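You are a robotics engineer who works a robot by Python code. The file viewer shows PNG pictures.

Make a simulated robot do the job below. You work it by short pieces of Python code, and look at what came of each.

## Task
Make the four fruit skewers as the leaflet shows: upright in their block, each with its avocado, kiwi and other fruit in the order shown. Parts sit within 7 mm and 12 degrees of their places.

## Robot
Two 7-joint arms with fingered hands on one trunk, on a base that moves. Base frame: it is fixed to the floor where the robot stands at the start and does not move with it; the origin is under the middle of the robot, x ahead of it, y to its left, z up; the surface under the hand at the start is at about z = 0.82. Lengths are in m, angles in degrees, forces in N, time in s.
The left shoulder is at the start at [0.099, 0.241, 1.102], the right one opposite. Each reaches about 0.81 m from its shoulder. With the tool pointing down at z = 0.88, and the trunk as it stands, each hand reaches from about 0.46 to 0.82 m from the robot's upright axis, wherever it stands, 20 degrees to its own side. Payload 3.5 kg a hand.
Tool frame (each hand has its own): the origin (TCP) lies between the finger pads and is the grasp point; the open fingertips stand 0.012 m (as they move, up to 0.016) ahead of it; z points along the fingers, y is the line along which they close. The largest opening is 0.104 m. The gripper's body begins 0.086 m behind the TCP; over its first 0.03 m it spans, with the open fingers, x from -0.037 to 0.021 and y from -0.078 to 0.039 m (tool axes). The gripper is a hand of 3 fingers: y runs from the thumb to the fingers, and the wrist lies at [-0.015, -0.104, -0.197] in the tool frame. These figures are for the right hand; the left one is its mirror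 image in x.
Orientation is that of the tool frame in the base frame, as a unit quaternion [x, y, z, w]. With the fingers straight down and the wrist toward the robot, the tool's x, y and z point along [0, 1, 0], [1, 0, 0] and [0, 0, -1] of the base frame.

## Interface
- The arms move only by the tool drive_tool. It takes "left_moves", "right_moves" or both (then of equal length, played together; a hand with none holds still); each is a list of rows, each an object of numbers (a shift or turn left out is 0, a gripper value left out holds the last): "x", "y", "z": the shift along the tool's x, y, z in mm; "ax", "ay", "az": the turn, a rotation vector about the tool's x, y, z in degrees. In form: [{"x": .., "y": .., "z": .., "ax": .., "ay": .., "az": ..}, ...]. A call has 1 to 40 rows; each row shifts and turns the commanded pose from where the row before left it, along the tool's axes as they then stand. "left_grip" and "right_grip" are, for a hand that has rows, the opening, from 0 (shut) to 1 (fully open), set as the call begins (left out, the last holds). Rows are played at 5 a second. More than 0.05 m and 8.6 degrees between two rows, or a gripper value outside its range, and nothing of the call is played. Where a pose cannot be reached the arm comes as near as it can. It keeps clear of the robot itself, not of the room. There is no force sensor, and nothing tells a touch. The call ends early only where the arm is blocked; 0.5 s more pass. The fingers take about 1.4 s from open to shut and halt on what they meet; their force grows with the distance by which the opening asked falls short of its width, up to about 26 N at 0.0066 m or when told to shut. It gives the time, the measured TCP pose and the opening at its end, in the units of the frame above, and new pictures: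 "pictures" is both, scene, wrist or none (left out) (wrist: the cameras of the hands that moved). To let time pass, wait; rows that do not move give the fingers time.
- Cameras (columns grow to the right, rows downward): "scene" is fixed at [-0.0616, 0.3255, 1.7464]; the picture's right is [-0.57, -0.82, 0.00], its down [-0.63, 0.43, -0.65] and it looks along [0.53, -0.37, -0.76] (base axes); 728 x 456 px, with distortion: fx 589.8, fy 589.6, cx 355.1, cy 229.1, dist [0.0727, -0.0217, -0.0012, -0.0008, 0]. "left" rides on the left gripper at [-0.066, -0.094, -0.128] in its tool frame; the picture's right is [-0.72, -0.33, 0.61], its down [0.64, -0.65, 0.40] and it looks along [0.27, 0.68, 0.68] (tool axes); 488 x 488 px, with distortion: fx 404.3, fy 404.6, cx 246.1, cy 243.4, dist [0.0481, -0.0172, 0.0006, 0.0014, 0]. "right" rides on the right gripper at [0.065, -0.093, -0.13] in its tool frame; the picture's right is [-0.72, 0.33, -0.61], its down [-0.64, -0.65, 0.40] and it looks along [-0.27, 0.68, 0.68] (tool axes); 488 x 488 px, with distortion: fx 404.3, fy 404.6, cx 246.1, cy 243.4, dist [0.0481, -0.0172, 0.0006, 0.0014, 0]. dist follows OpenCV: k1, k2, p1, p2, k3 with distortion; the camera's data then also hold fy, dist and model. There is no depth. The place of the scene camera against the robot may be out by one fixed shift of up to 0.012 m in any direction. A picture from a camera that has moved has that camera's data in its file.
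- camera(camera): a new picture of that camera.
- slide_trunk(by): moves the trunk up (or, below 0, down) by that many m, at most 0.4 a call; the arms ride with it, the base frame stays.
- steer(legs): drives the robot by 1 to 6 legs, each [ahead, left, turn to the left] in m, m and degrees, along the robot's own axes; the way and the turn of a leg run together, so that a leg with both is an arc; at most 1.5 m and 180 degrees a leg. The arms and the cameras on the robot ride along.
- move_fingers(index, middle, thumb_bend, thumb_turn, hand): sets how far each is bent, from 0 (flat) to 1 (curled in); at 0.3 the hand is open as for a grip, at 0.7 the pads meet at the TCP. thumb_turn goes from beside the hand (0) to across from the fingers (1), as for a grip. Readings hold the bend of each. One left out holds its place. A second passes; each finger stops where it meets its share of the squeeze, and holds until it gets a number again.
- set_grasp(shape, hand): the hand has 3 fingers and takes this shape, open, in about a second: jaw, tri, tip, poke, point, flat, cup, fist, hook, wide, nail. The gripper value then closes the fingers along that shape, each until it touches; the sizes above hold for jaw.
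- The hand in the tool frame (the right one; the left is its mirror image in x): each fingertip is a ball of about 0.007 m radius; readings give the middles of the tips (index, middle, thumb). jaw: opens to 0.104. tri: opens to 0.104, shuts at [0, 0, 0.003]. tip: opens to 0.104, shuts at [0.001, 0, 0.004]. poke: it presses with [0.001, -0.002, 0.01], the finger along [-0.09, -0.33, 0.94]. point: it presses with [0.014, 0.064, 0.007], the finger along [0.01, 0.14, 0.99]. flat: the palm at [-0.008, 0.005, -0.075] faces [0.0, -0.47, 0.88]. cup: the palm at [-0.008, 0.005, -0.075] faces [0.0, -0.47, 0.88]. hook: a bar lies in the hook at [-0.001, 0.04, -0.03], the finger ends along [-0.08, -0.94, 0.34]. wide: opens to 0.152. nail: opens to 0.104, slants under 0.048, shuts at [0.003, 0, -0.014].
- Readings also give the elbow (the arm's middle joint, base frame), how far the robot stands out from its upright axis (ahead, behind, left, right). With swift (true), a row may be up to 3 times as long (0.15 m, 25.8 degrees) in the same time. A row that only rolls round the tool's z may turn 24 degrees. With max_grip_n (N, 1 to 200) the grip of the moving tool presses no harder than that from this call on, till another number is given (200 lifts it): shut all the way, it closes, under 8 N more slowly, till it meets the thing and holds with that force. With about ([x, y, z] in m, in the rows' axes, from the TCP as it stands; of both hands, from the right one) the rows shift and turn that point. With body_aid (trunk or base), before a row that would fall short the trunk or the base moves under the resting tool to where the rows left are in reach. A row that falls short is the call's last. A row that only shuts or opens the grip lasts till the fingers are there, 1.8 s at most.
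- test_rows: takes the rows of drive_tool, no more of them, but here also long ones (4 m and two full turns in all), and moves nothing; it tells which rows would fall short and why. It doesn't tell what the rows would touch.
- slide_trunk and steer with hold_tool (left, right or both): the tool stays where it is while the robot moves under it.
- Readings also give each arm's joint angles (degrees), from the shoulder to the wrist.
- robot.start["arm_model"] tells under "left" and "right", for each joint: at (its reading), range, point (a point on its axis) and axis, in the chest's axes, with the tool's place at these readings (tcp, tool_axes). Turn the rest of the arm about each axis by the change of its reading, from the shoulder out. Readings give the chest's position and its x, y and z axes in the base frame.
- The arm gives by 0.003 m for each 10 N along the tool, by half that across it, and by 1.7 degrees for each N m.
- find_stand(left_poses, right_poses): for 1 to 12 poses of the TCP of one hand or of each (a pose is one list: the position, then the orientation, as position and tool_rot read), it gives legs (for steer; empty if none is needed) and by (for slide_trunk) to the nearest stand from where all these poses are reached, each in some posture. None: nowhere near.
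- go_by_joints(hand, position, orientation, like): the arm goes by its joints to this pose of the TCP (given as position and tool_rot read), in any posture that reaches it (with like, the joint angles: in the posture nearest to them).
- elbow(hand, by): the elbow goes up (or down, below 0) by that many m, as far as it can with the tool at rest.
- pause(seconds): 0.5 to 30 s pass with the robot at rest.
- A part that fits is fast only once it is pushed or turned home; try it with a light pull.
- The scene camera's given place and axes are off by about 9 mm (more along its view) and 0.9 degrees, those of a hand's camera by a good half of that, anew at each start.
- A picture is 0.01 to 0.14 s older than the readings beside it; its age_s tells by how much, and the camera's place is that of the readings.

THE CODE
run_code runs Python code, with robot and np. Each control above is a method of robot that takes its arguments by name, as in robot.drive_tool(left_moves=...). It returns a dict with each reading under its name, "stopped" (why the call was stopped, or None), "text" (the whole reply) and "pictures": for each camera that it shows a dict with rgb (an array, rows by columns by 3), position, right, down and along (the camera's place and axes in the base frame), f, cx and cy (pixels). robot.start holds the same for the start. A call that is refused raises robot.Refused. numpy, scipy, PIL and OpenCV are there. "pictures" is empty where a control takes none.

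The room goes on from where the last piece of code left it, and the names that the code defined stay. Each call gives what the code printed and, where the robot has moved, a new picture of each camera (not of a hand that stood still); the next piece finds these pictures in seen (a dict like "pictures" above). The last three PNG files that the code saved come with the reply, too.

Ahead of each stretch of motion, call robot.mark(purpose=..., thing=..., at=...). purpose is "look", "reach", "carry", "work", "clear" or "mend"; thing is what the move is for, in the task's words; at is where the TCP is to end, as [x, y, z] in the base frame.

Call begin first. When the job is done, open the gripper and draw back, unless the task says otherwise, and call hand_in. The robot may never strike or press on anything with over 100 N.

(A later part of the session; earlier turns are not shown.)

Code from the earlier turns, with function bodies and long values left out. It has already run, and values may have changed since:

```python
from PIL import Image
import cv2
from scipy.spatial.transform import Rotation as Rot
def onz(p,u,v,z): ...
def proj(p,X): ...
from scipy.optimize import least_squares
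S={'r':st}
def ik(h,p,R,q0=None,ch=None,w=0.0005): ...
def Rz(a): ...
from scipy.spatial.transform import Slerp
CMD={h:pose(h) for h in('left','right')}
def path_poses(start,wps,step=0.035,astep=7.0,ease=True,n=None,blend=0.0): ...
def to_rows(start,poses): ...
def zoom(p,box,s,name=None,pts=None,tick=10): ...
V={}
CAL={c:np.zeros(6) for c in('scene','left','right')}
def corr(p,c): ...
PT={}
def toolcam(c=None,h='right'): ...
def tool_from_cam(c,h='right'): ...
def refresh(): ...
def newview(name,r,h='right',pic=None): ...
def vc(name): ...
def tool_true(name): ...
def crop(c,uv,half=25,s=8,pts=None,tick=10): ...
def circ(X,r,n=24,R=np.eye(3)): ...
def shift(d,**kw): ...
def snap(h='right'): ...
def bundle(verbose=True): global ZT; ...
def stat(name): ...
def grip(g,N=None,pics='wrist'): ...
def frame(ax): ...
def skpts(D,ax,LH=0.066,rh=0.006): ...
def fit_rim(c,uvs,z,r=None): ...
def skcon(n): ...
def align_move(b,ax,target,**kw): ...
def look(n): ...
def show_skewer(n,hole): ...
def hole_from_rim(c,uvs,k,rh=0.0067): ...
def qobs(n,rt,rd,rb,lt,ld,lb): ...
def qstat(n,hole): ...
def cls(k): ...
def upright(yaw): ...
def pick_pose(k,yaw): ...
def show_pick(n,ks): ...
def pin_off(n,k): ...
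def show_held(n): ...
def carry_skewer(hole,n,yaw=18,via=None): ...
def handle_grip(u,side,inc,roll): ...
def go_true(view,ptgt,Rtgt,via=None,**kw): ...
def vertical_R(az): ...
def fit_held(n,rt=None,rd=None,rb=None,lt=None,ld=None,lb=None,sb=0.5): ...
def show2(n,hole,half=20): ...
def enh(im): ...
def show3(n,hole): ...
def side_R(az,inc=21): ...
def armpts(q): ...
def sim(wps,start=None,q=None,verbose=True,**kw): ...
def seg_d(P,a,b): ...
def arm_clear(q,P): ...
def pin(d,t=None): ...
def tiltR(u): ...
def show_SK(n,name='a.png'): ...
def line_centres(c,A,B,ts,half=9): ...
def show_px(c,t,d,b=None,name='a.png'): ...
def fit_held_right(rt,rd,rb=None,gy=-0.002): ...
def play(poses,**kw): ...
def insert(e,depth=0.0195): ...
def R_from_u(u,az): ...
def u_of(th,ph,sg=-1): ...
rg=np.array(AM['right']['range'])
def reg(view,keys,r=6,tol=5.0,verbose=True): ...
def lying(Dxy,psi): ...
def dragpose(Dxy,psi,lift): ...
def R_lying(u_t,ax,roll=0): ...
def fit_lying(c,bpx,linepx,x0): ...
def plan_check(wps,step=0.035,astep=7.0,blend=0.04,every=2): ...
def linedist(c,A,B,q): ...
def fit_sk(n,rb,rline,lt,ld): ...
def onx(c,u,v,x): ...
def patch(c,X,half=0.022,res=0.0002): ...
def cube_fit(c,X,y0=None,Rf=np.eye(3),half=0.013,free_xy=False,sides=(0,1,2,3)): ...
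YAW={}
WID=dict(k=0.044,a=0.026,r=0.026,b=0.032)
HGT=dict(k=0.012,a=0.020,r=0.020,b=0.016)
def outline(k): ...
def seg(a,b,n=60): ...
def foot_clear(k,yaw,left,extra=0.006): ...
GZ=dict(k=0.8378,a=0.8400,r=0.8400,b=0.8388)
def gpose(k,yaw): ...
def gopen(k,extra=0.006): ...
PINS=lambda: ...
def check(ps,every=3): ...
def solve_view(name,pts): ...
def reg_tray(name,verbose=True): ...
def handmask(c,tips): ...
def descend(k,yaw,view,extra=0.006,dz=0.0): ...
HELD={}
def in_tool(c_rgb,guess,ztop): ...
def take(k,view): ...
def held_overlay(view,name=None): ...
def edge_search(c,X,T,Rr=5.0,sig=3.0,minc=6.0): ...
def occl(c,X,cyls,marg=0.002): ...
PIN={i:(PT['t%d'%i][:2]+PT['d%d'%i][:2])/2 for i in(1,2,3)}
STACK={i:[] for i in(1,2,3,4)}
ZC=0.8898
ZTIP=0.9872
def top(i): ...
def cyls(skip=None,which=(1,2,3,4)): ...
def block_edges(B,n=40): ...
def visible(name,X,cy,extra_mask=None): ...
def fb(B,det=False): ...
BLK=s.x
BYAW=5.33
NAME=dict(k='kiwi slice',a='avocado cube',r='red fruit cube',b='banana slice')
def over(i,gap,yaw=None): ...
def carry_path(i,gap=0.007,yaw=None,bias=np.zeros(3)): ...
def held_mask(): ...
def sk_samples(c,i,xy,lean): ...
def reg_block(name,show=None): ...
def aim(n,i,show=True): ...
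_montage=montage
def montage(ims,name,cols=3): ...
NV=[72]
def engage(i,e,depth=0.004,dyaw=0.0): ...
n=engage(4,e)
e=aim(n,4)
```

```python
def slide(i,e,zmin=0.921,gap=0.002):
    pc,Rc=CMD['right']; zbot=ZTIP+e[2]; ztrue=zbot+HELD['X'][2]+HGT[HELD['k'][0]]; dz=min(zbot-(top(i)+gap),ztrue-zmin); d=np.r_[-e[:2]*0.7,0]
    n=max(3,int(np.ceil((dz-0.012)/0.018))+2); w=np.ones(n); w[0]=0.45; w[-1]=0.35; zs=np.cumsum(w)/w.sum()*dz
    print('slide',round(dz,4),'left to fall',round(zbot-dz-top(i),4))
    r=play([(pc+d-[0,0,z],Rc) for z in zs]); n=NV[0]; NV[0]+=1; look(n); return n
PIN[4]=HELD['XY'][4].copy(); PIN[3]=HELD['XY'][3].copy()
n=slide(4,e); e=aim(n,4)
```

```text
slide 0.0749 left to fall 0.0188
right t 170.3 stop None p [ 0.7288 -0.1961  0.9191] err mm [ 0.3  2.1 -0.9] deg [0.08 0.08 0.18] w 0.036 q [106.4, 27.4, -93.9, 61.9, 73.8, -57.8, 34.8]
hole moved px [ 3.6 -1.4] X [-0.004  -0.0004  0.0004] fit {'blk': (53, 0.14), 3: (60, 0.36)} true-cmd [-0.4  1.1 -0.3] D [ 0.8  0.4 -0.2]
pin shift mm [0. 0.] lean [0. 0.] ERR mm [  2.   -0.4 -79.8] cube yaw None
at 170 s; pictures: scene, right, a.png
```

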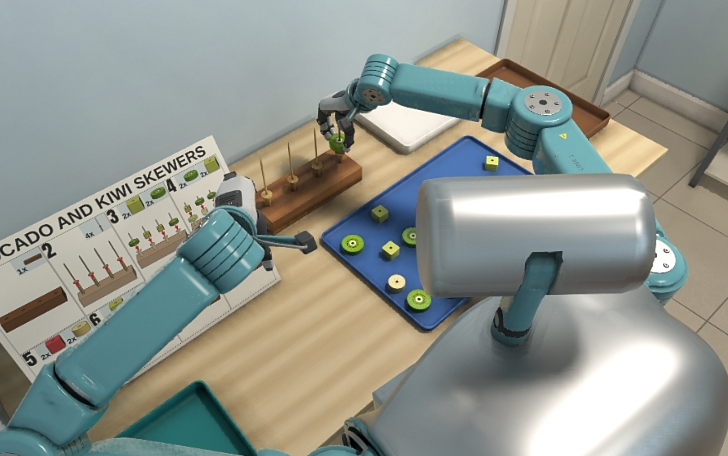

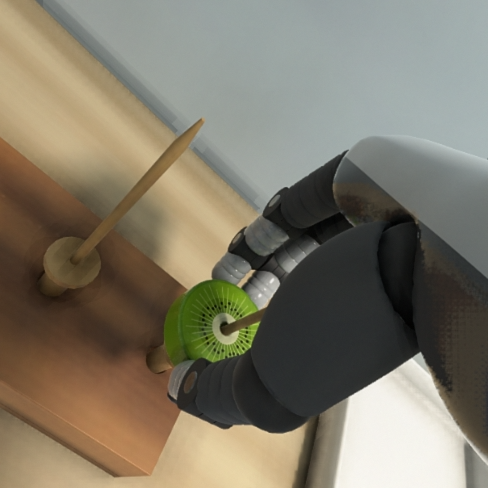

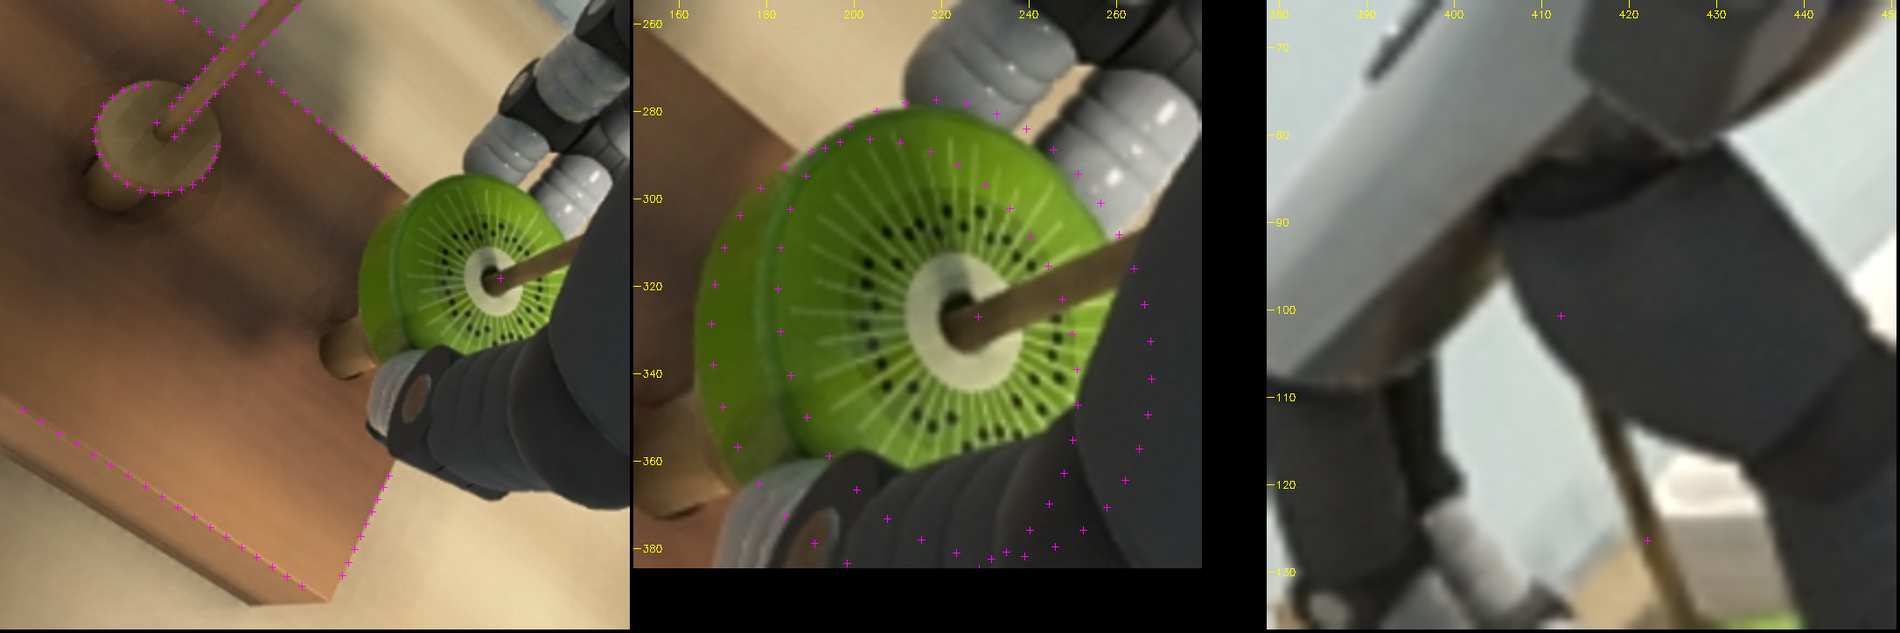

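```python
def reach_path(k,yaw,hold=2):
    pc,Rc=CMD['right']; pg,Rg=gpose(k,yaw); sl=Slerp([0,1],Rot.from_matrix([Rc,Rg])); up=np.r_[pc[:2],1.014]
    f=0.075/(pc[0]-pg[0]); back=np.array([pc[0]-0.075,pc[1]+(pg[1]-pc[1])*f*0.8,1.010])
    wps=[(up,Rc),(back,sl(0.15).as_matrix()),(pg+[0,0,0.065],Rg),(pg+[0,0,0.03],Rg)]
    return [(pc+[0,0,1e-6*(j+1)],Rc) for j in range(hold)]+path_poses(CMD['right'],wps,0.036,7.8,blend=0.022)
def test_path(ps):
    q=np.array(S['r']['right_joint angles'],float); P=PINS(); cl=[]; mg=[]
    for pp,RR in ps:
        q,ep,er=ik('right',pp,RR,q); cl.append(arm_clear(q,P)); mg.append(np.minimum(q-rg[:,0],rg[:,1]-q).min())
    t=robot.test_rows(right_moves=to_rows(CMD['right'],ps)); ok=t['text'].startswith('every row')
    print('rows',len(ps),'pin clr',round(min(cl),3),'joint margin',round(min(mg)),'q',np.round(q).astype(int),t['text'].split('\n')[0][:500] if not ok else 'ok'); return ok
def release_reach(i,k,yaw):
    ps=reach_path(k,yaw)
    if not test_path(ps): return None
    old=HELD['k']; robot.mark(purpose='clear',thing=NAME[old[0]],at=np.r_[CMD['right'][0][:2],1.014].round(4).tolist())
    robot.mark(purpose='reach',thing=NAME[k[0]],at=gpose(k,yaw)[0].round(4).tolist())
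    r=play(ps,right_grip=gopen(old),max_grip_n=8,pictures='wrist'); STACK[i].append(old); HELD.clear()
    n=NV[0]; NV[0]+=1; look(n); reg_tray('r%d'%n); stat('r%d'%n); return n
def show_left(n,name='a.png'): zoom(vc('l%d'%n),(290,85,480,300),4.5,name,None,0)
n=release_reach(4,'a2',YAW['a2']); show_left(n)
```

```text
rows 17 pin clr -0.015 joint margin 22 q [ 108   89 -102  121   55  -62   59] ok
right t 175.2 stop None p [ 0.4867 -0.4313  0.8715] err mm [-0.1  0.4  1.5] deg [-0.16  0.02  0.15] w 0.0543 q [104.4, 88.5, -98.8, 121.5, 54.9, -62.1, 59.4]
{'k2': [0.3, 0.2], 'a2': [0.2, -0.1], 'r1': [-0.2, 0.0]}
r74 true [ 0.4863 -0.4313  0.8718] true-cmd mm [-0.5  0.4  1.8] [-0.15  0.09  0.03]
at 175 s; pictures: scene, right, a.png
```

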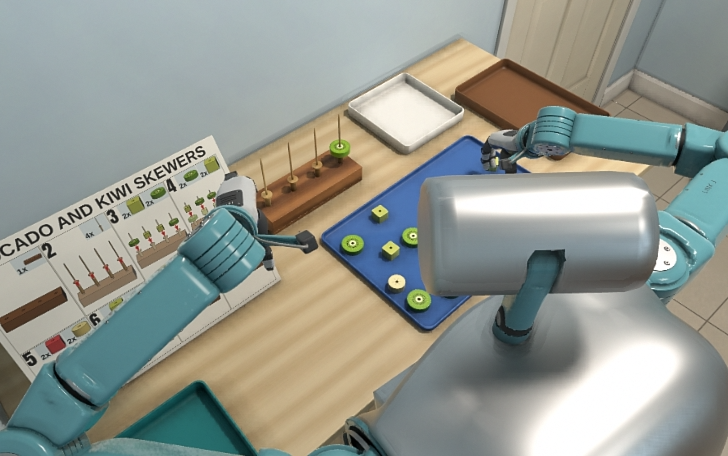

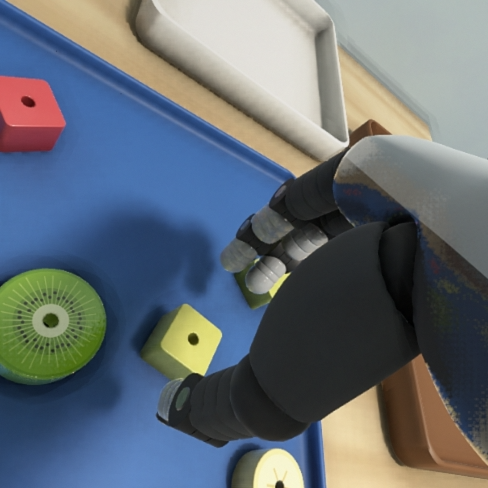

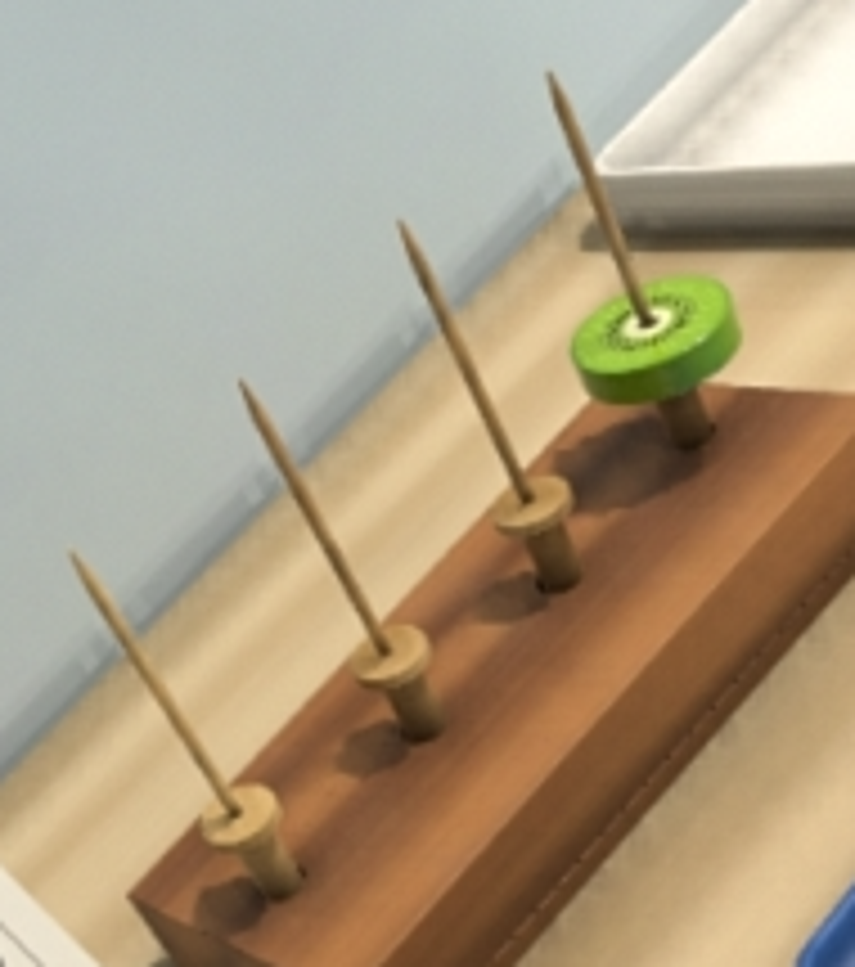

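```python
def at_piece(k):
    n=NV[0]; NV[0]+=1; name='r%d'%n; newview(name,S['r'],'right',snap('right')); f=reg_tray(name); p,R=stat(name)
    X=onz(vc(name),*f[k],PT[k][2]) if k in f else PT[k]; Xt=R.T@(X-p); print('piece in tool',Xt.round(4),'TCP z err',round(p[2]-GZ[k[0]],4)); return Xt,p[2]-GZ[k[0]]
def close_on(k,Xt,ez,N=4):
    pc,Rc=CMD['right']; d=np.array([Xt[0]+0.0025,Xt[1],ez]); d[np.abs(d)<np.array([0.0015,0.002,0.0012])]=0
    if d.any():
        print('adjust',d.round(4)); play([(pc+Rc@d,Rc)])
    r=grip(0,N=N); n=NV[0]; NV[0]+=1; name='r%d'%n; newview(name,r,'right',snap('right')); take(k,name); held_overlay(name,'a.png'); return n
r=descend('a2',YAW['a2'],'r74'); Xt,ez=at_piece('a2')
assert abs(Xt[0]+0.0025)<0.004 and abs(Xt[1])<0.004
n=close_on('a2',Xt,ez)
```

```text
right t 176.6 stop None p [ 0.4866 -0.4308  0.8401] err mm [-0.7  1.3  1.9] deg [-0.16  0.02  0.15] w 0.0377 q [100.2, 87.2, -101.1, 120.0, 49.7, -57.5, 63.2]
{'k2': [-0.0, -0.4], 'a2': [-0.1, -0.0], 'r1': [0.2, 0.3]}
r75 true [ 0.4873 -0.4314  0.8395] true-cmd mm [-0.   0.7  1.3] [-0.12  0.14  0.15]
piece in tool [-0.003  -0.0003 -0.0054] TCP z err -0.0005
right t 178.0 stop None p [ 0.4867 -0.4311  0.8406] err mm [-0.6  1.   2.4] deg [-0.25 -0.04  0.15] w 0.0193 q [100.2, 87.2, -101.1, 120.0, 49.7, -57.5, 63.1]
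tips [[0.006, 0.0165, 0.0042], [-0.0101, 0.0175, 0.0036], [-0.0003, -0.0199, 0.0034]] [0.62, 0.62, 0.62, 1.0]
r76 true [ 0.4872 -0.4316  0.8398] true-cmd mm [-0.1  0.5  1.6] [-0.16  0.12  0.15]
hole in tool [-0.0031 -0.0007 -0.005 ] [234.26, 322.89, 12.6] pad mid y -0.00145
yaw in tool 0.06006273159489997
at 178 s; pictures: scene, right, a.png
```

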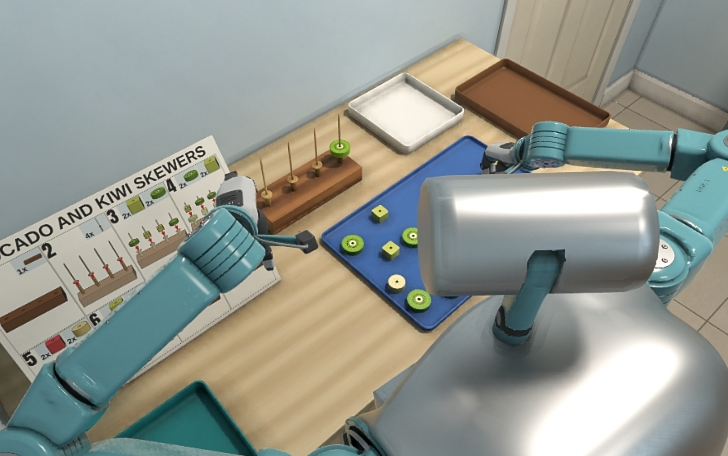

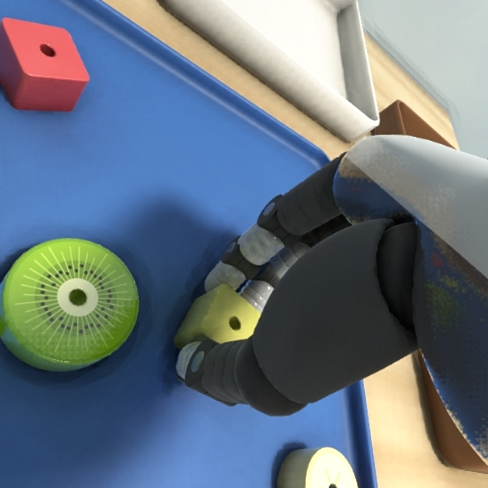

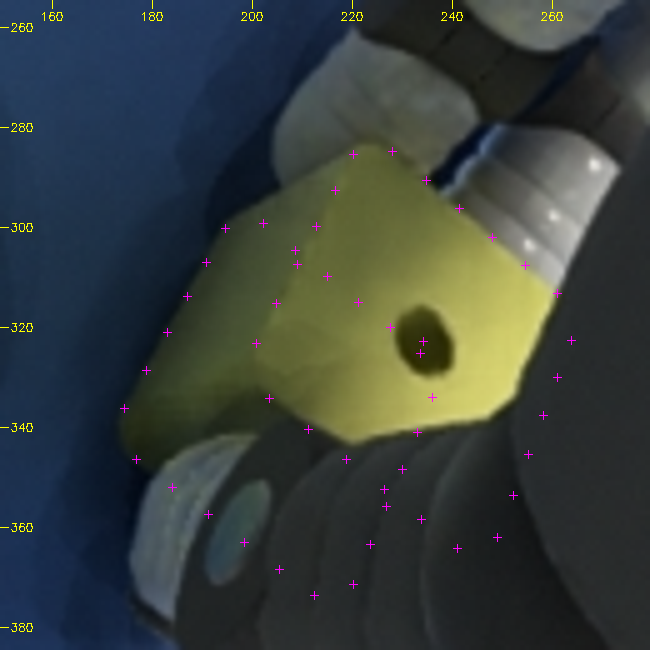

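```python
def carry(i,yaw=None):
    ps=carry_path(i,yaw=yaw,bias=np.array([0.0005,0,-0.0005]))
    if not test_path(ps): return None
    robot.mark(purpose='carry',thing=NAME[HELD['k'][0]]+' onto skewer %d'%i,at=ps[-1][0].round(4).tolist())
    r=play(ps); print(r['right_fingertips']); n=NV[0]; NV[0]+=1; look(n); return aim(n,i)
e=carry(3)
```

```text
rows 19 pin clr 0.072 joint margin 23 q [113  19 -88  58  74 -69  36] ok
right t 182.3 stop None p [ 0.7219 -0.1323  1.0088] err mm [1.2 2.4 0.1] deg [-0.15 -0.17  0.04] w 0.0208 q [114.2, 18.6, -90.5, 57.9, 75.8, -68.0, 36.9]
[[0.006, 0.0165, 0.0042], [-0.0101, 0.0175, 0.0036], [-0.0003, -0.0199, 0.0034]]
hole moved px [0.2 0.5] X [-0.0033 -0.0008 -0.005 ] fit {'blk': (45, 0.06), 2: (54, 0.36), 3: (57, 0.17), 4: (24, 0.49)} true-cmd [-0.3  1.  -0.1] D [-0.5  0.7 -0.2]
pin shift mm [-0.2  0. ] lean [-0.01 -0.08] ERR mm [0.3 0.7 6.4] cube yaw 2.3
at 182 s; pictures: scene, right, a.png
```

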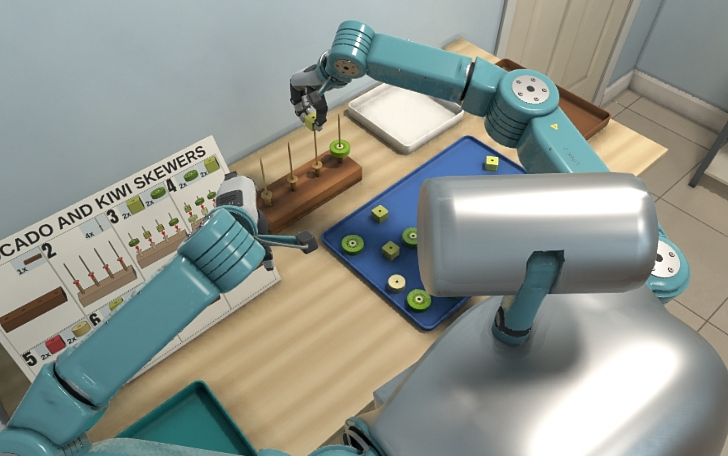

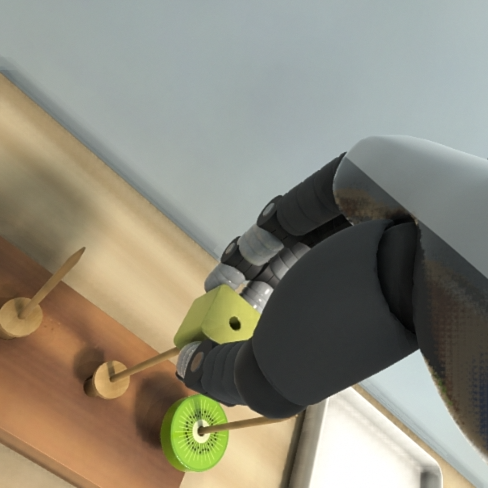

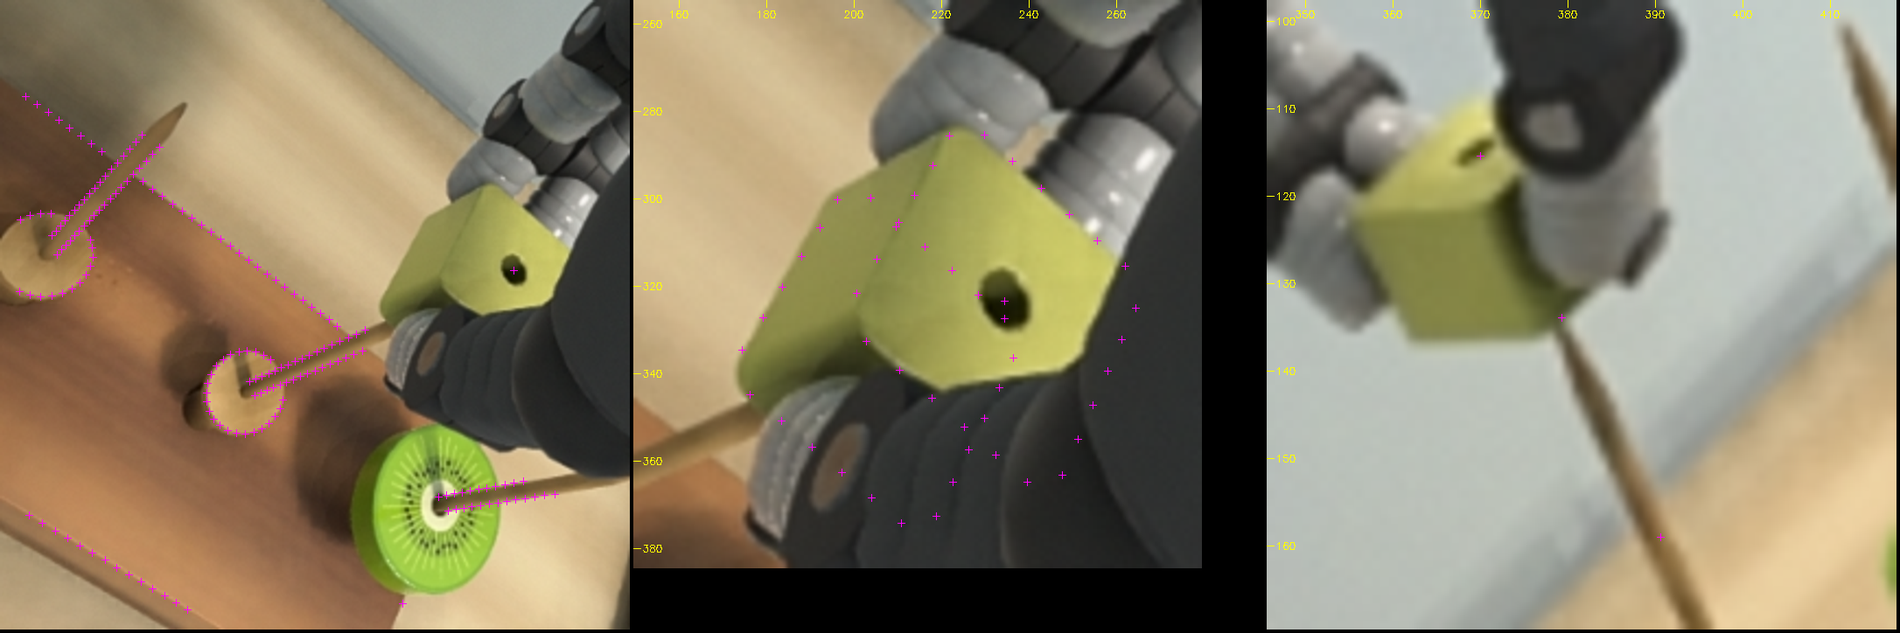

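```python
def thread(i,e,dyaw=0.0):
    assert np.hypot(*e[:2])<0.005 and 0.003<e[2]<0.012
    px0=HELD['px'].copy(); n=engage(i,e,dyaw=dyaw); e=aim(n,i); moved=np.linalg.norm(HELD['px']-px0)
    if moved>2.5 or np.hypot(*e[:2])>0.0022: print('STOP: moved',moved); return None
    PIN[i]=HELD['XY'][i].copy(); n=slide(i,e); name='r%d'%n
    tc=dict(toolcam()); tc['rgb']=V[name]['p']['rgb']; held_overlay(name,'b.png'); return n
def release(i):
    pc,Rc=CMD['right']; old=HELD['k']; up=np.r_[pc[:2],1.010]
    robot.mark(purpose='clear',thing=NAME[old[0]],at=up.round(4).tolist())
    ps=[(pc+[0,0,1e-6*(j+1)],Rc) for j in range(2)]+path_poses(CMD['right'],[(up,Rc)],0.03)
    r=play(ps,right_grip=gopen(old),max_grip_n=8); STACK[i].append(old); HELD.clear(); n=NV[0]; NV[0]+=1; look(n); return n
n=thread(3,e)
if n: n=release(3); show_left(n,'c.png')
```

```text
right t 183.5 stop None p [ 0.7191 -0.1352  0.9976] err mm [-1.3  0.2 -0.7] deg [-0.08 -0.08 -0.04] w 0.0198 q [114.4, 19.4, -92.9, 59.3, 76.7, -66.4, 38.2]
hole moved px [-1.3  0.3] X [-0.0028 -0.0013 -0.005 ] fit {'blk': (49, 0.05), 2: (56, 0.29), 3: (49, 0.19), 4: (19, 0.53)} true-cmd [-1.3  0.7  0.3] D [-0.1  0.  -0.4]
pin shift mm [-0.3 -0.1] lean [-0.06 -0.26] ERR mm [-1.4  0.5 -3.6] cube yaw -0.8
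slide 0.0776 left to fall 0.0162
right t 185.1 stop None p [ 0.7208 -0.1372  0.9206] err mm [-0.6 -1.4 -0.1] deg [-0.15 -0.17  0.04] w 0.02 q [106.7, 21.0, -94.3, 62.7, 70.2, -60.1, 42.7]
right t 187.7 stop None p [ 0.7219 -0.1341  1.0095] err mm [ 0.5  1.7 -0.5] deg [ 0.01 -0.16  0.04] w 0.0343 q [114.2, 18.5, -90.4, 57.1, 76.3, -68.0, 36.2]
at 188 s; pictures: scene, right, a.png, b.png, c.png
```

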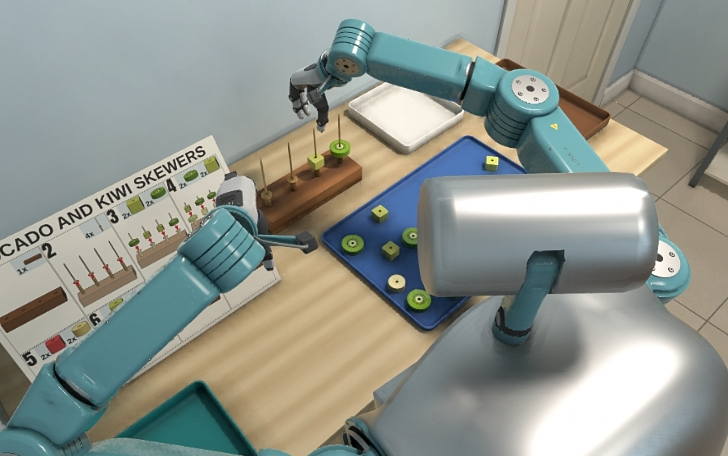

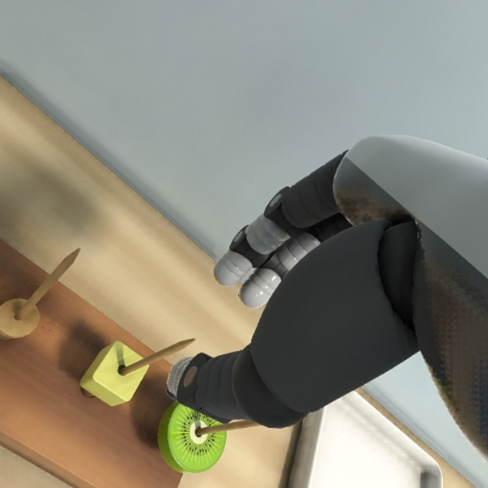

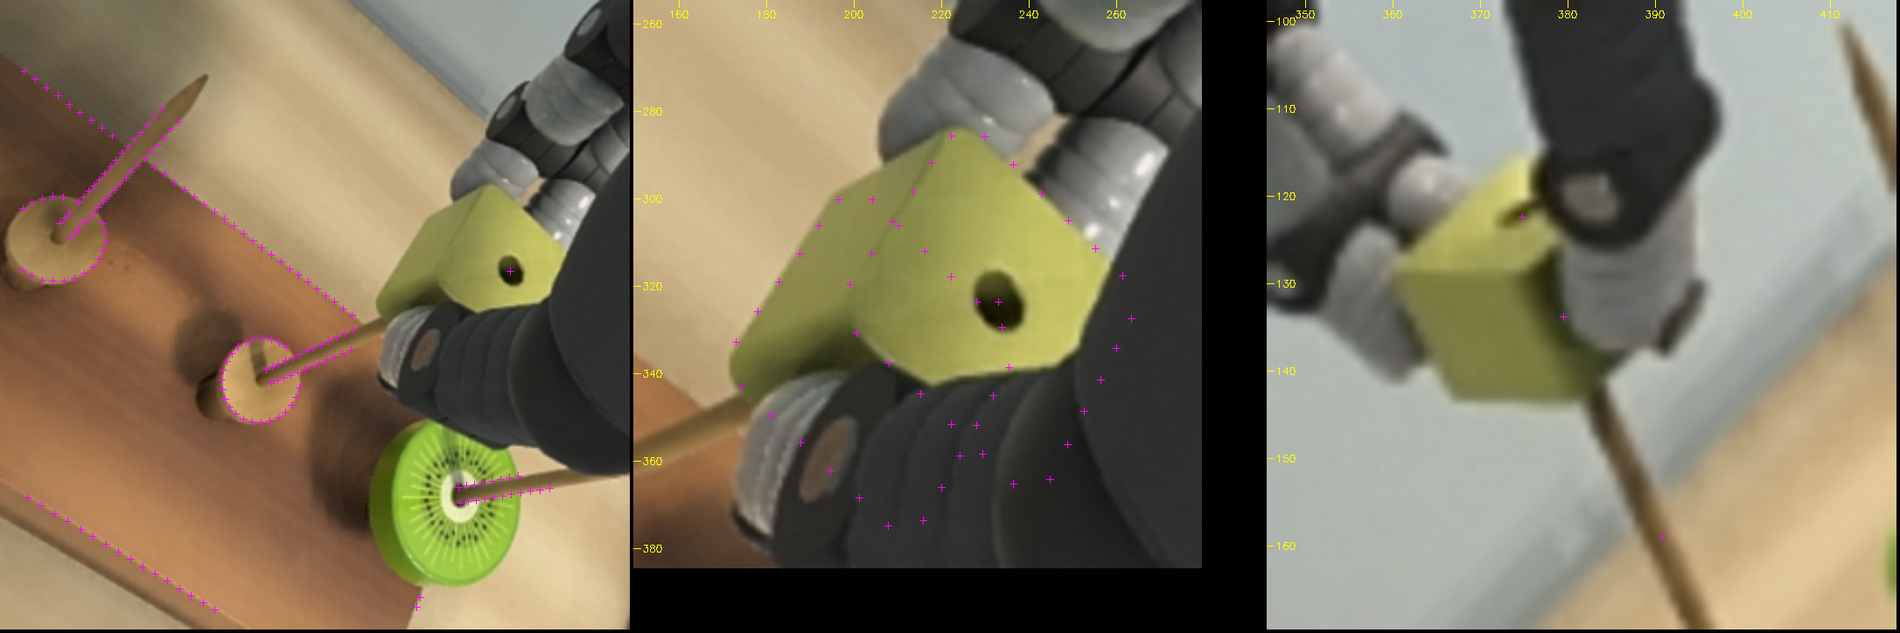

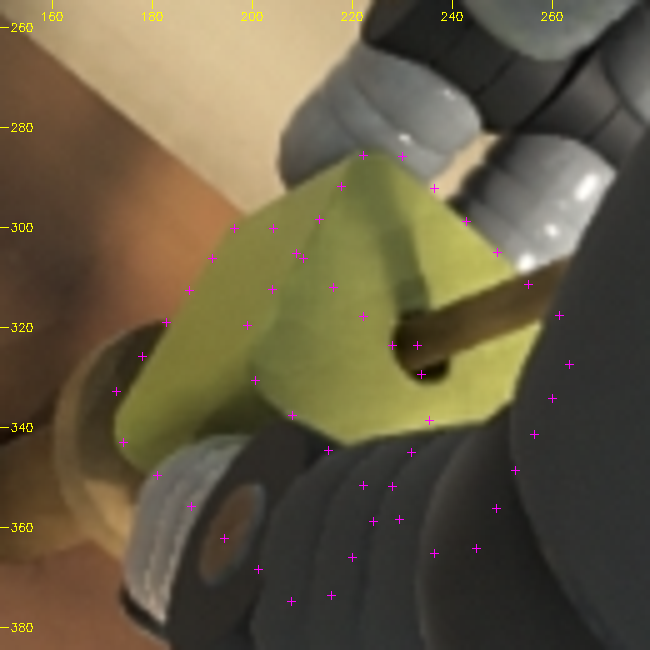

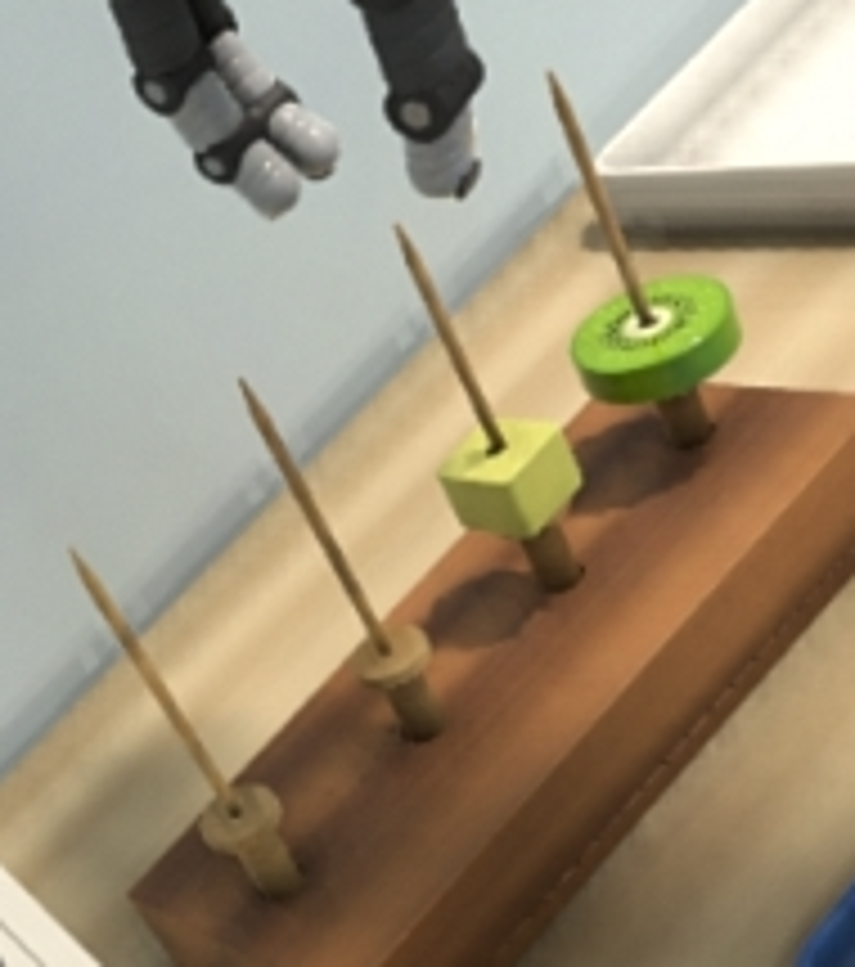

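```python
def placed(n,i,name='a.png'):
    v='r%d'%n; XY,LE,info,pts=reg_block(v); c=vc(v); k=STACK[i][-1]; X=np.r_[XY[i],top(i)]
    print('skewer',i,'shift',((XY[i]-PIN[i])*1000).round(1),'lean',np.degrees(LE[i]).round(2)); PIN[i]=XY[i].copy(); y=None
    im=patch(c,X,0.03,0.00015).copy()
    if k[0] in 'ar':
        best=max(((cube_fit(c,X+[dx,dy,0],BYAW),dx,dy) for dx in(-0.0007,0,0.0007) for dy in(-0.0007,0,0.0007)),key=lambda t:t[0][1]); y=best[0][0]; print('cube yaw',round(y,1),'off',round(y-BYAW,1))
        for a,col in((BYAW,(255,0,255)),):
            Q=np.array([[1,1],[1,-1],[-1,-1],[-1,1]])*0.015@Rz(a)[:2,:2].T; cv2.polylines(im,[np.c_[200-Q[:,1]/0.00015,200-Q[:,0]/0.00015].round().astype(np.int32)],True,col,1)
    else: cv2.circle(im,(200,200),int(WID[k[0]]/2/0.00015),(255,0,255),1)
    return im,y
im,y=placed(n,3); montage([im],'a.png')
```

```text
skewer 3 shift [-0.1 -0.5] lean [-0.08 -0.15]
cube yaw -8.6 off -13.9
at 188 s; pictures: a.png
```

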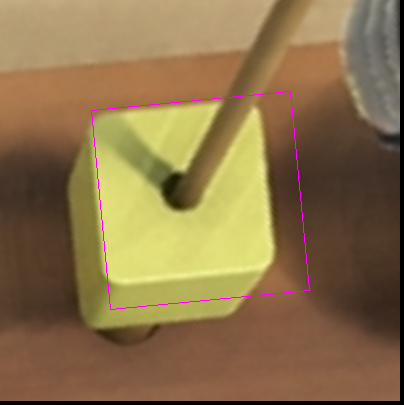

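```python
v='r%d'%n; XY,LE,info,pts=reg_block(v); print(info,V[v]['D']); stat(v); print({i:((XY[i]-PIN[i])*1000).round(1) for i in XY}); print(PIN,top(3))
c=vc(v); zoom(c,(0,220,268,488),4,'a.png',np.vstack([pts,proj(c,np.r_[XY[3],top(3)])]),20);
```

```text
{'blk': (44, 0.05), 2: (53, 0.28), 3: (21, 0.31), 4: (17, 0.63)} [-0.0001  0.0001  0.0001 -0.0003  0.      0.0001]
r80 true [ 0.7215 -0.1348  1.0096] true-cmd mm [ 0.1  1.  -0.4] [-0.07 -0.08 -0.02]
{1: array([0., 0.]), 2: array([-0.1, -0.1]), 3: array([-0.1, -0.2]), 4: array([0.2, 0.1])}
{1: array([ 0.7079, -0.0089]), 2: array([ 0.7136, -0.0737]), 3: array([ 0.7194, -0.1384]), 4: array([ 0.7261, -0.2008])} 0.9098
at 188 s; pictures: a.png
```

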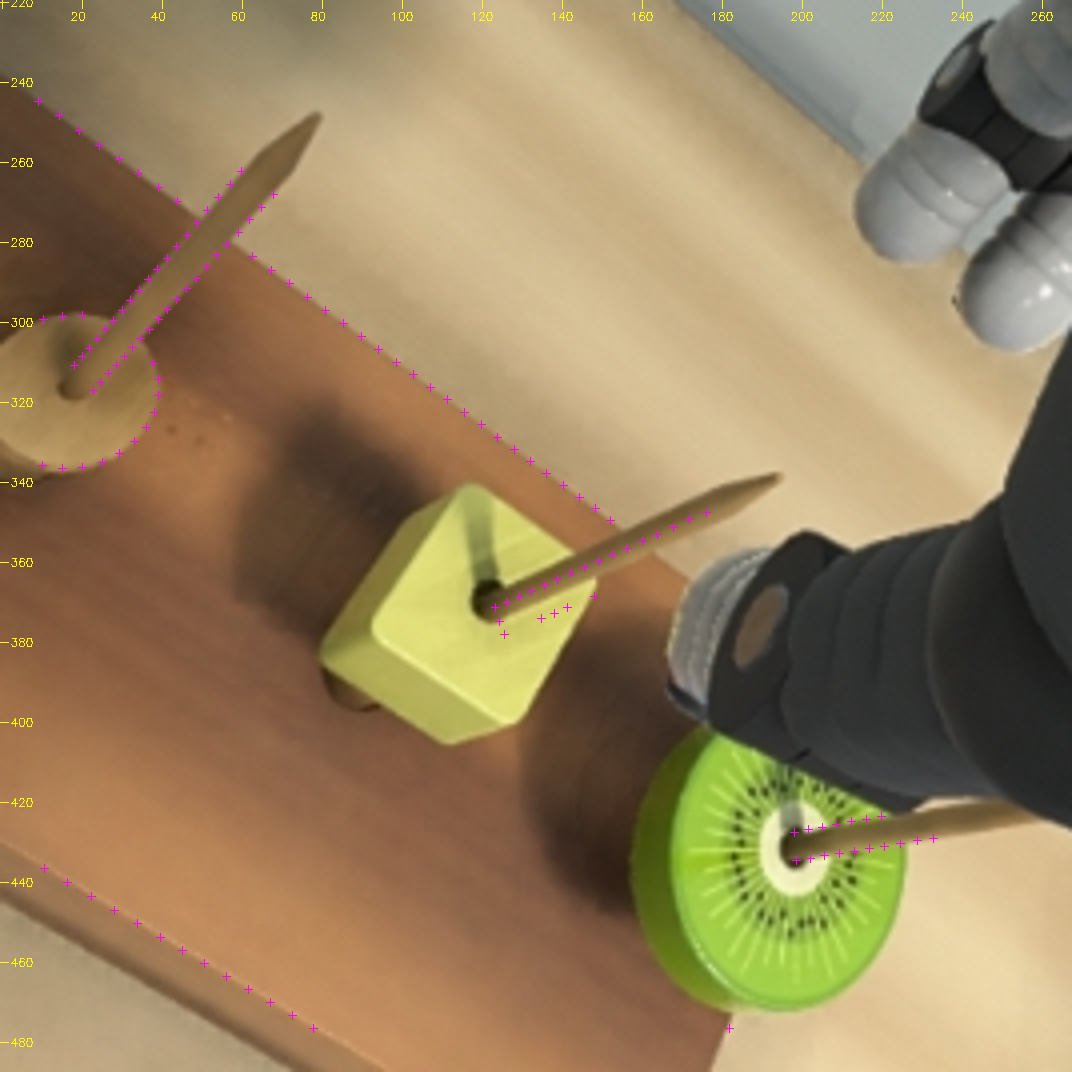

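```python
def pin_search(name,i,xy,hm):
    c=vc(name); d=xy-c['position'][:2]; d/=np.linalg.norm(d); s=np.r_[-d[1],d[0],0]; zs=np.arange(top(i)+0.004,0.975,0.002)
    X=np.c_[np.tile(xy,(len(zs),1)),zs]; ok=visible(name,X,[y for y in cyls((i,'pin')) if not(y[0] is PIN[i])],hm); X=X[ok]
    if len(X)<4: return None
    im=cv2.GaussianBlur(np.asarray(c['rgb']).astype(np.float32),(0,0),0.5); off=np.arange(-0.007,0.00701,0.0001)
    P=proj(c,X[:,None]+off[None,:,None]*s).astype(np.float32); prof=cv2.remap(im,P[...,0],P[...,1],cv2.INTER_CUBIC)
    g=np.zeros(prof.shape[:2]); g[:,4:-4]=np.sqrt(np.linalg.norm(prof[:,8:]-prof[:,:-8],axis=2)); best=(-1,0,0); zm=X[:,2].mean(); rows=np.arange(len(X))
    for l in np.arange(-0.03,0.0301,0.003):
        for o in np.arange(-0.0032,0.00321,0.0001):
            j=np.round((o+l*(X[:,2]-zm)+0.007)/0.0001).astype(int)
            if j.min()<24 or j.max()>116: continue
            a,b=g[rows,j-20].mean(),g[rows,j+20].mean(); sc=(a+b+min(a,b))*(1-0.04*(l/0.03)**2)
            if sc>best[0]: best=(sc,o,l)
    _,o,l=best; return xy+s[:2]*(o+l*(0.93-zm)),s[:2]*l,len(X)
def reg_block(name,show=None):
    v=V[name]; v['D']=np.zeros(6); hm=held_mask() if v['cam']=='right' else None; ids=[1,2,3,4]
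    x=np.zeros(6+16); XB,TB=block_edges(BLK,60); H={i:PT['h%d'%i][:2] for i in ids}
    def un(x): return x[:6],{i:H[i]+x[6+4*j:8+4*j] for j,i in enumerate(ids)},{i:x[8+4*j:10+4*j] for j,i in enumerate(ids)}
    for it,(Rr,sig) in enumerate([(6,4),(3,2),(2.5,1.5)]):
        D,XY,LE=un(x); v['D']=D; c=vc(name); ok=visible(name,XB,cyls(),hm); q,n,g=edge_search(c,XB[ok],TB[ok],Rr,sig); mb=(np.where(ok)[0][g],q[g],n[g]); ms={}
        for i in ids:
            X,T,K=sk_samples(c,i,XY[i],LE[i]); ok=np.zeros(len(X),bool); ps=pin_search(name,i,H[i],hm) if it>0 else None
            if ps is not None: X[K=='pin']=sk_samples(c,i,ps[0],ps[1])[0][K=='pin']
            for kind in('pin','collar'):
                m=K==kind; ok[m]=visible(name,X[m],[y for y in cyls((i,kind)) if not(y[0] is PIN[i] and y[3]<=ZC)],hm)
            ok&=(K=='collar')|((X[:,2]>top(i)+0.003)&(ps is not None))
            if STACK[i]: ok&=K=='pin'
            I=[];Q=[];N=[]
            for kind,(a,b) in(('pin',(1.75,1.0)),('collar',(Rr,sig))):
                m=ok&(K==kind)
                if m.sum()>3: q,n,g=edge_search(c,X[m],T[m],a,b); I.append(np.where(m)[0][g]); Q.append(q[g]); N.append(n[g])
            if I: ms[i]=(np.concatenate(I),np.vstack(Q),np.vstack(N))
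        def f(x,det=False):
            D,XY,LE=un(x); cc=corr(v['p'],CAL[v['cam']]+D); o={'blk':((proj(cc,XB[mb[0]])-mb[1])*mb[2]).sum(1)/1.2}
            for i,(idx,q,n) in ms.items():
                if len(idx): o[i]=((proj(cc,sk_samples(c,i,XY[i],LE[i])[0][idx])-q)*n).sum(1)/0.8
            if det: return o
            return np.concatenate(list(o.values())+[D/np.r_[[0.0009]*3,[np.radians(0.13)]*3]]+[x[6+4*j:10+4*j]/[0.0005,0.0005,0.005,0.005] for j in range(4)])
        s=least_squares(f,x,x_scale=0.001,loss='soft_l1',f_scale=1.0); x=s.x
    D,XY,LE=un(x); v['D']=D; c=vc(name); o=f(x,True)
    info={k:(len(e),round(float(np.median(np.abs(e))),2)) for k,e in o.items() if len(e)}
    pts=np.vstack([proj(c,XB[mb[0]])]+[proj(c,sk_samples(c,i,XY[i],LE[i])[0][idx]) for i,(idx,_,_) in ms.items() if len(idx)])
    return XY,LE,info,pts
for i in(1,2,3,4): PIN[i]=PT['h%d'%i][:2].copy()
XY,LE,info,pts=reg_block(v); print(info); stat(v); print({i:((XY[i]-PIN[i])*1000).round(1) for i in XY})
c=vc(v); A=zoom(c,(0,220,268,488),3,None,np.vstack([pts,proj(c,np.r_[XY[3],top(3)])]),20)
im,y=placed(n,3); montage([A,im],'a.png')
```

```text
{'blk': (44, 0.07), 2: (52, 0.28), 3: (25, 0.18), 4: (14, 0.53)}
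r80 true [ 0.7215 -0.1348  1.0097] true-cmd mm [ 0.1  0.9 -0.3] [-0.07 -0.09 -0.03]
{1: array([0., 0.]), 2: array([-0.4, -0.6]), 3: array([0.2, 0.2]), 4: array([0.2, 0.1])}
skewer 3 shift [0.2 0.2] lean [-0.02 -0.03]
cube yaw 5.9 off 0.6
at 188 s; pictures: a.png
```

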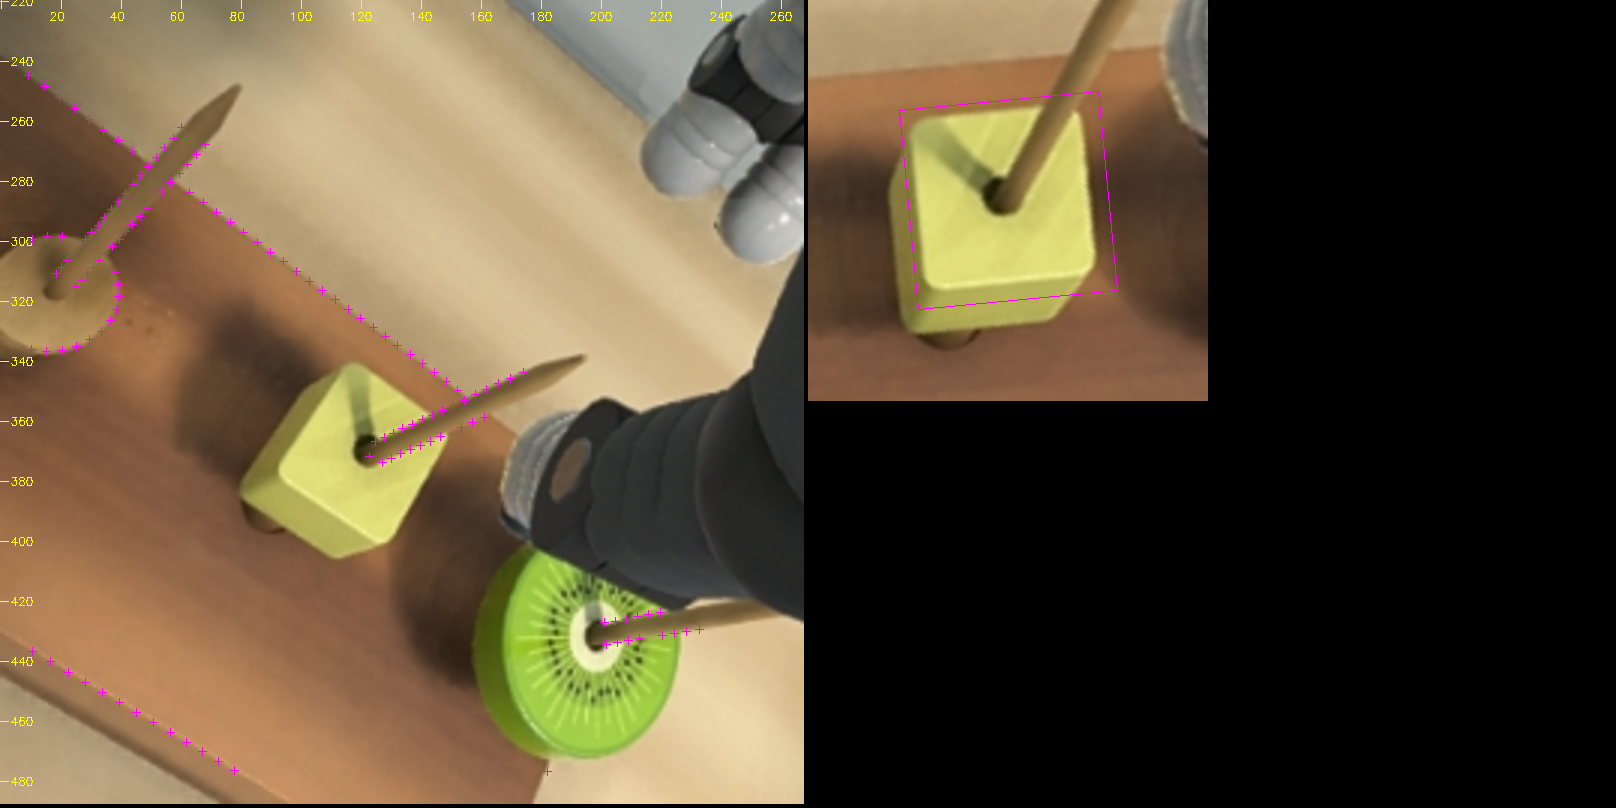

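```python
def reach(k,yaw,stop=0.0,extra=0.006):
    pc,Rc=CMD['right']; pg,Rg=gpose(k,yaw); pg=pg+[0.0005,-0.0005,-0.0003]; sl=Slerp([0,1],Rot.from_matrix([Rc,Rg]))
    f=min(0.6,0.07/(pc[0]-pg[0])); back=np.array([pc[0]-0.07,pc[1]+(pg[1]-pc[1])*f*0.8,1.008])
    wps=[(back,sl(0.15).as_matrix()),(pg+[0,0,0.07],Rg),(pg+[0,0,max(stop,0.02)],Rg)]
    ps=path_poses(CMD['right'],wps,0.036,7.8,blend=0.025)
    if stop==0: ps=ps+[(pg+[0,0,0.009],Rg),(pg+[0,0,0.0025],Rg),(pg,Rg)]
    if not test_path(ps): return None
    robot.mark(purpose='reach',thing=NAME[k[0]],at=pg.round(4).tolist())
    return play(ps,right_grip=gopen(k,extra),max_grip_n=8)
r=reach('a4',YAW['a4'],stop=0.03)
n=NV[0]; NV[0]+=1; look(n); f=reg_tray('r%d'%n); stat('r%d'%n); c=vc('r%d'%n)
X=onz(c,*f['a4'],0.8448); print(X,cube_fit(c,X,YAW['a4'])); montage([patch(c,X)],'a.png')
```

```text
rows 8 pin clr 0.076 joint margin 32 q [104  48 -99 112  53 -66  69] ok
right t 189.7 stop None p [ 0.5704 -0.1905  0.871 ] err mm [-1.3 -0.   1.3] deg [ 0.17 -0.16  0.33] w 0.0343 q [107.6, 48.7, -101.6, 113.1, 54.7, -64.7, 69.8]
  stale a4 [ 0.5705 -0.1902  0.8448] [-0.9  2.3  0. ]
r81 true [ 0.5692 -0.1909  0.8717] true-cmd mm [-2.5 -0.4  2. ] [ 0.2  -0.13  0.22]
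[ 0.5705 -0.1902  0.8448] (4.70355282347276, 1.2210835218429565)
at 190 s; pictures: scene, right, a.png
```

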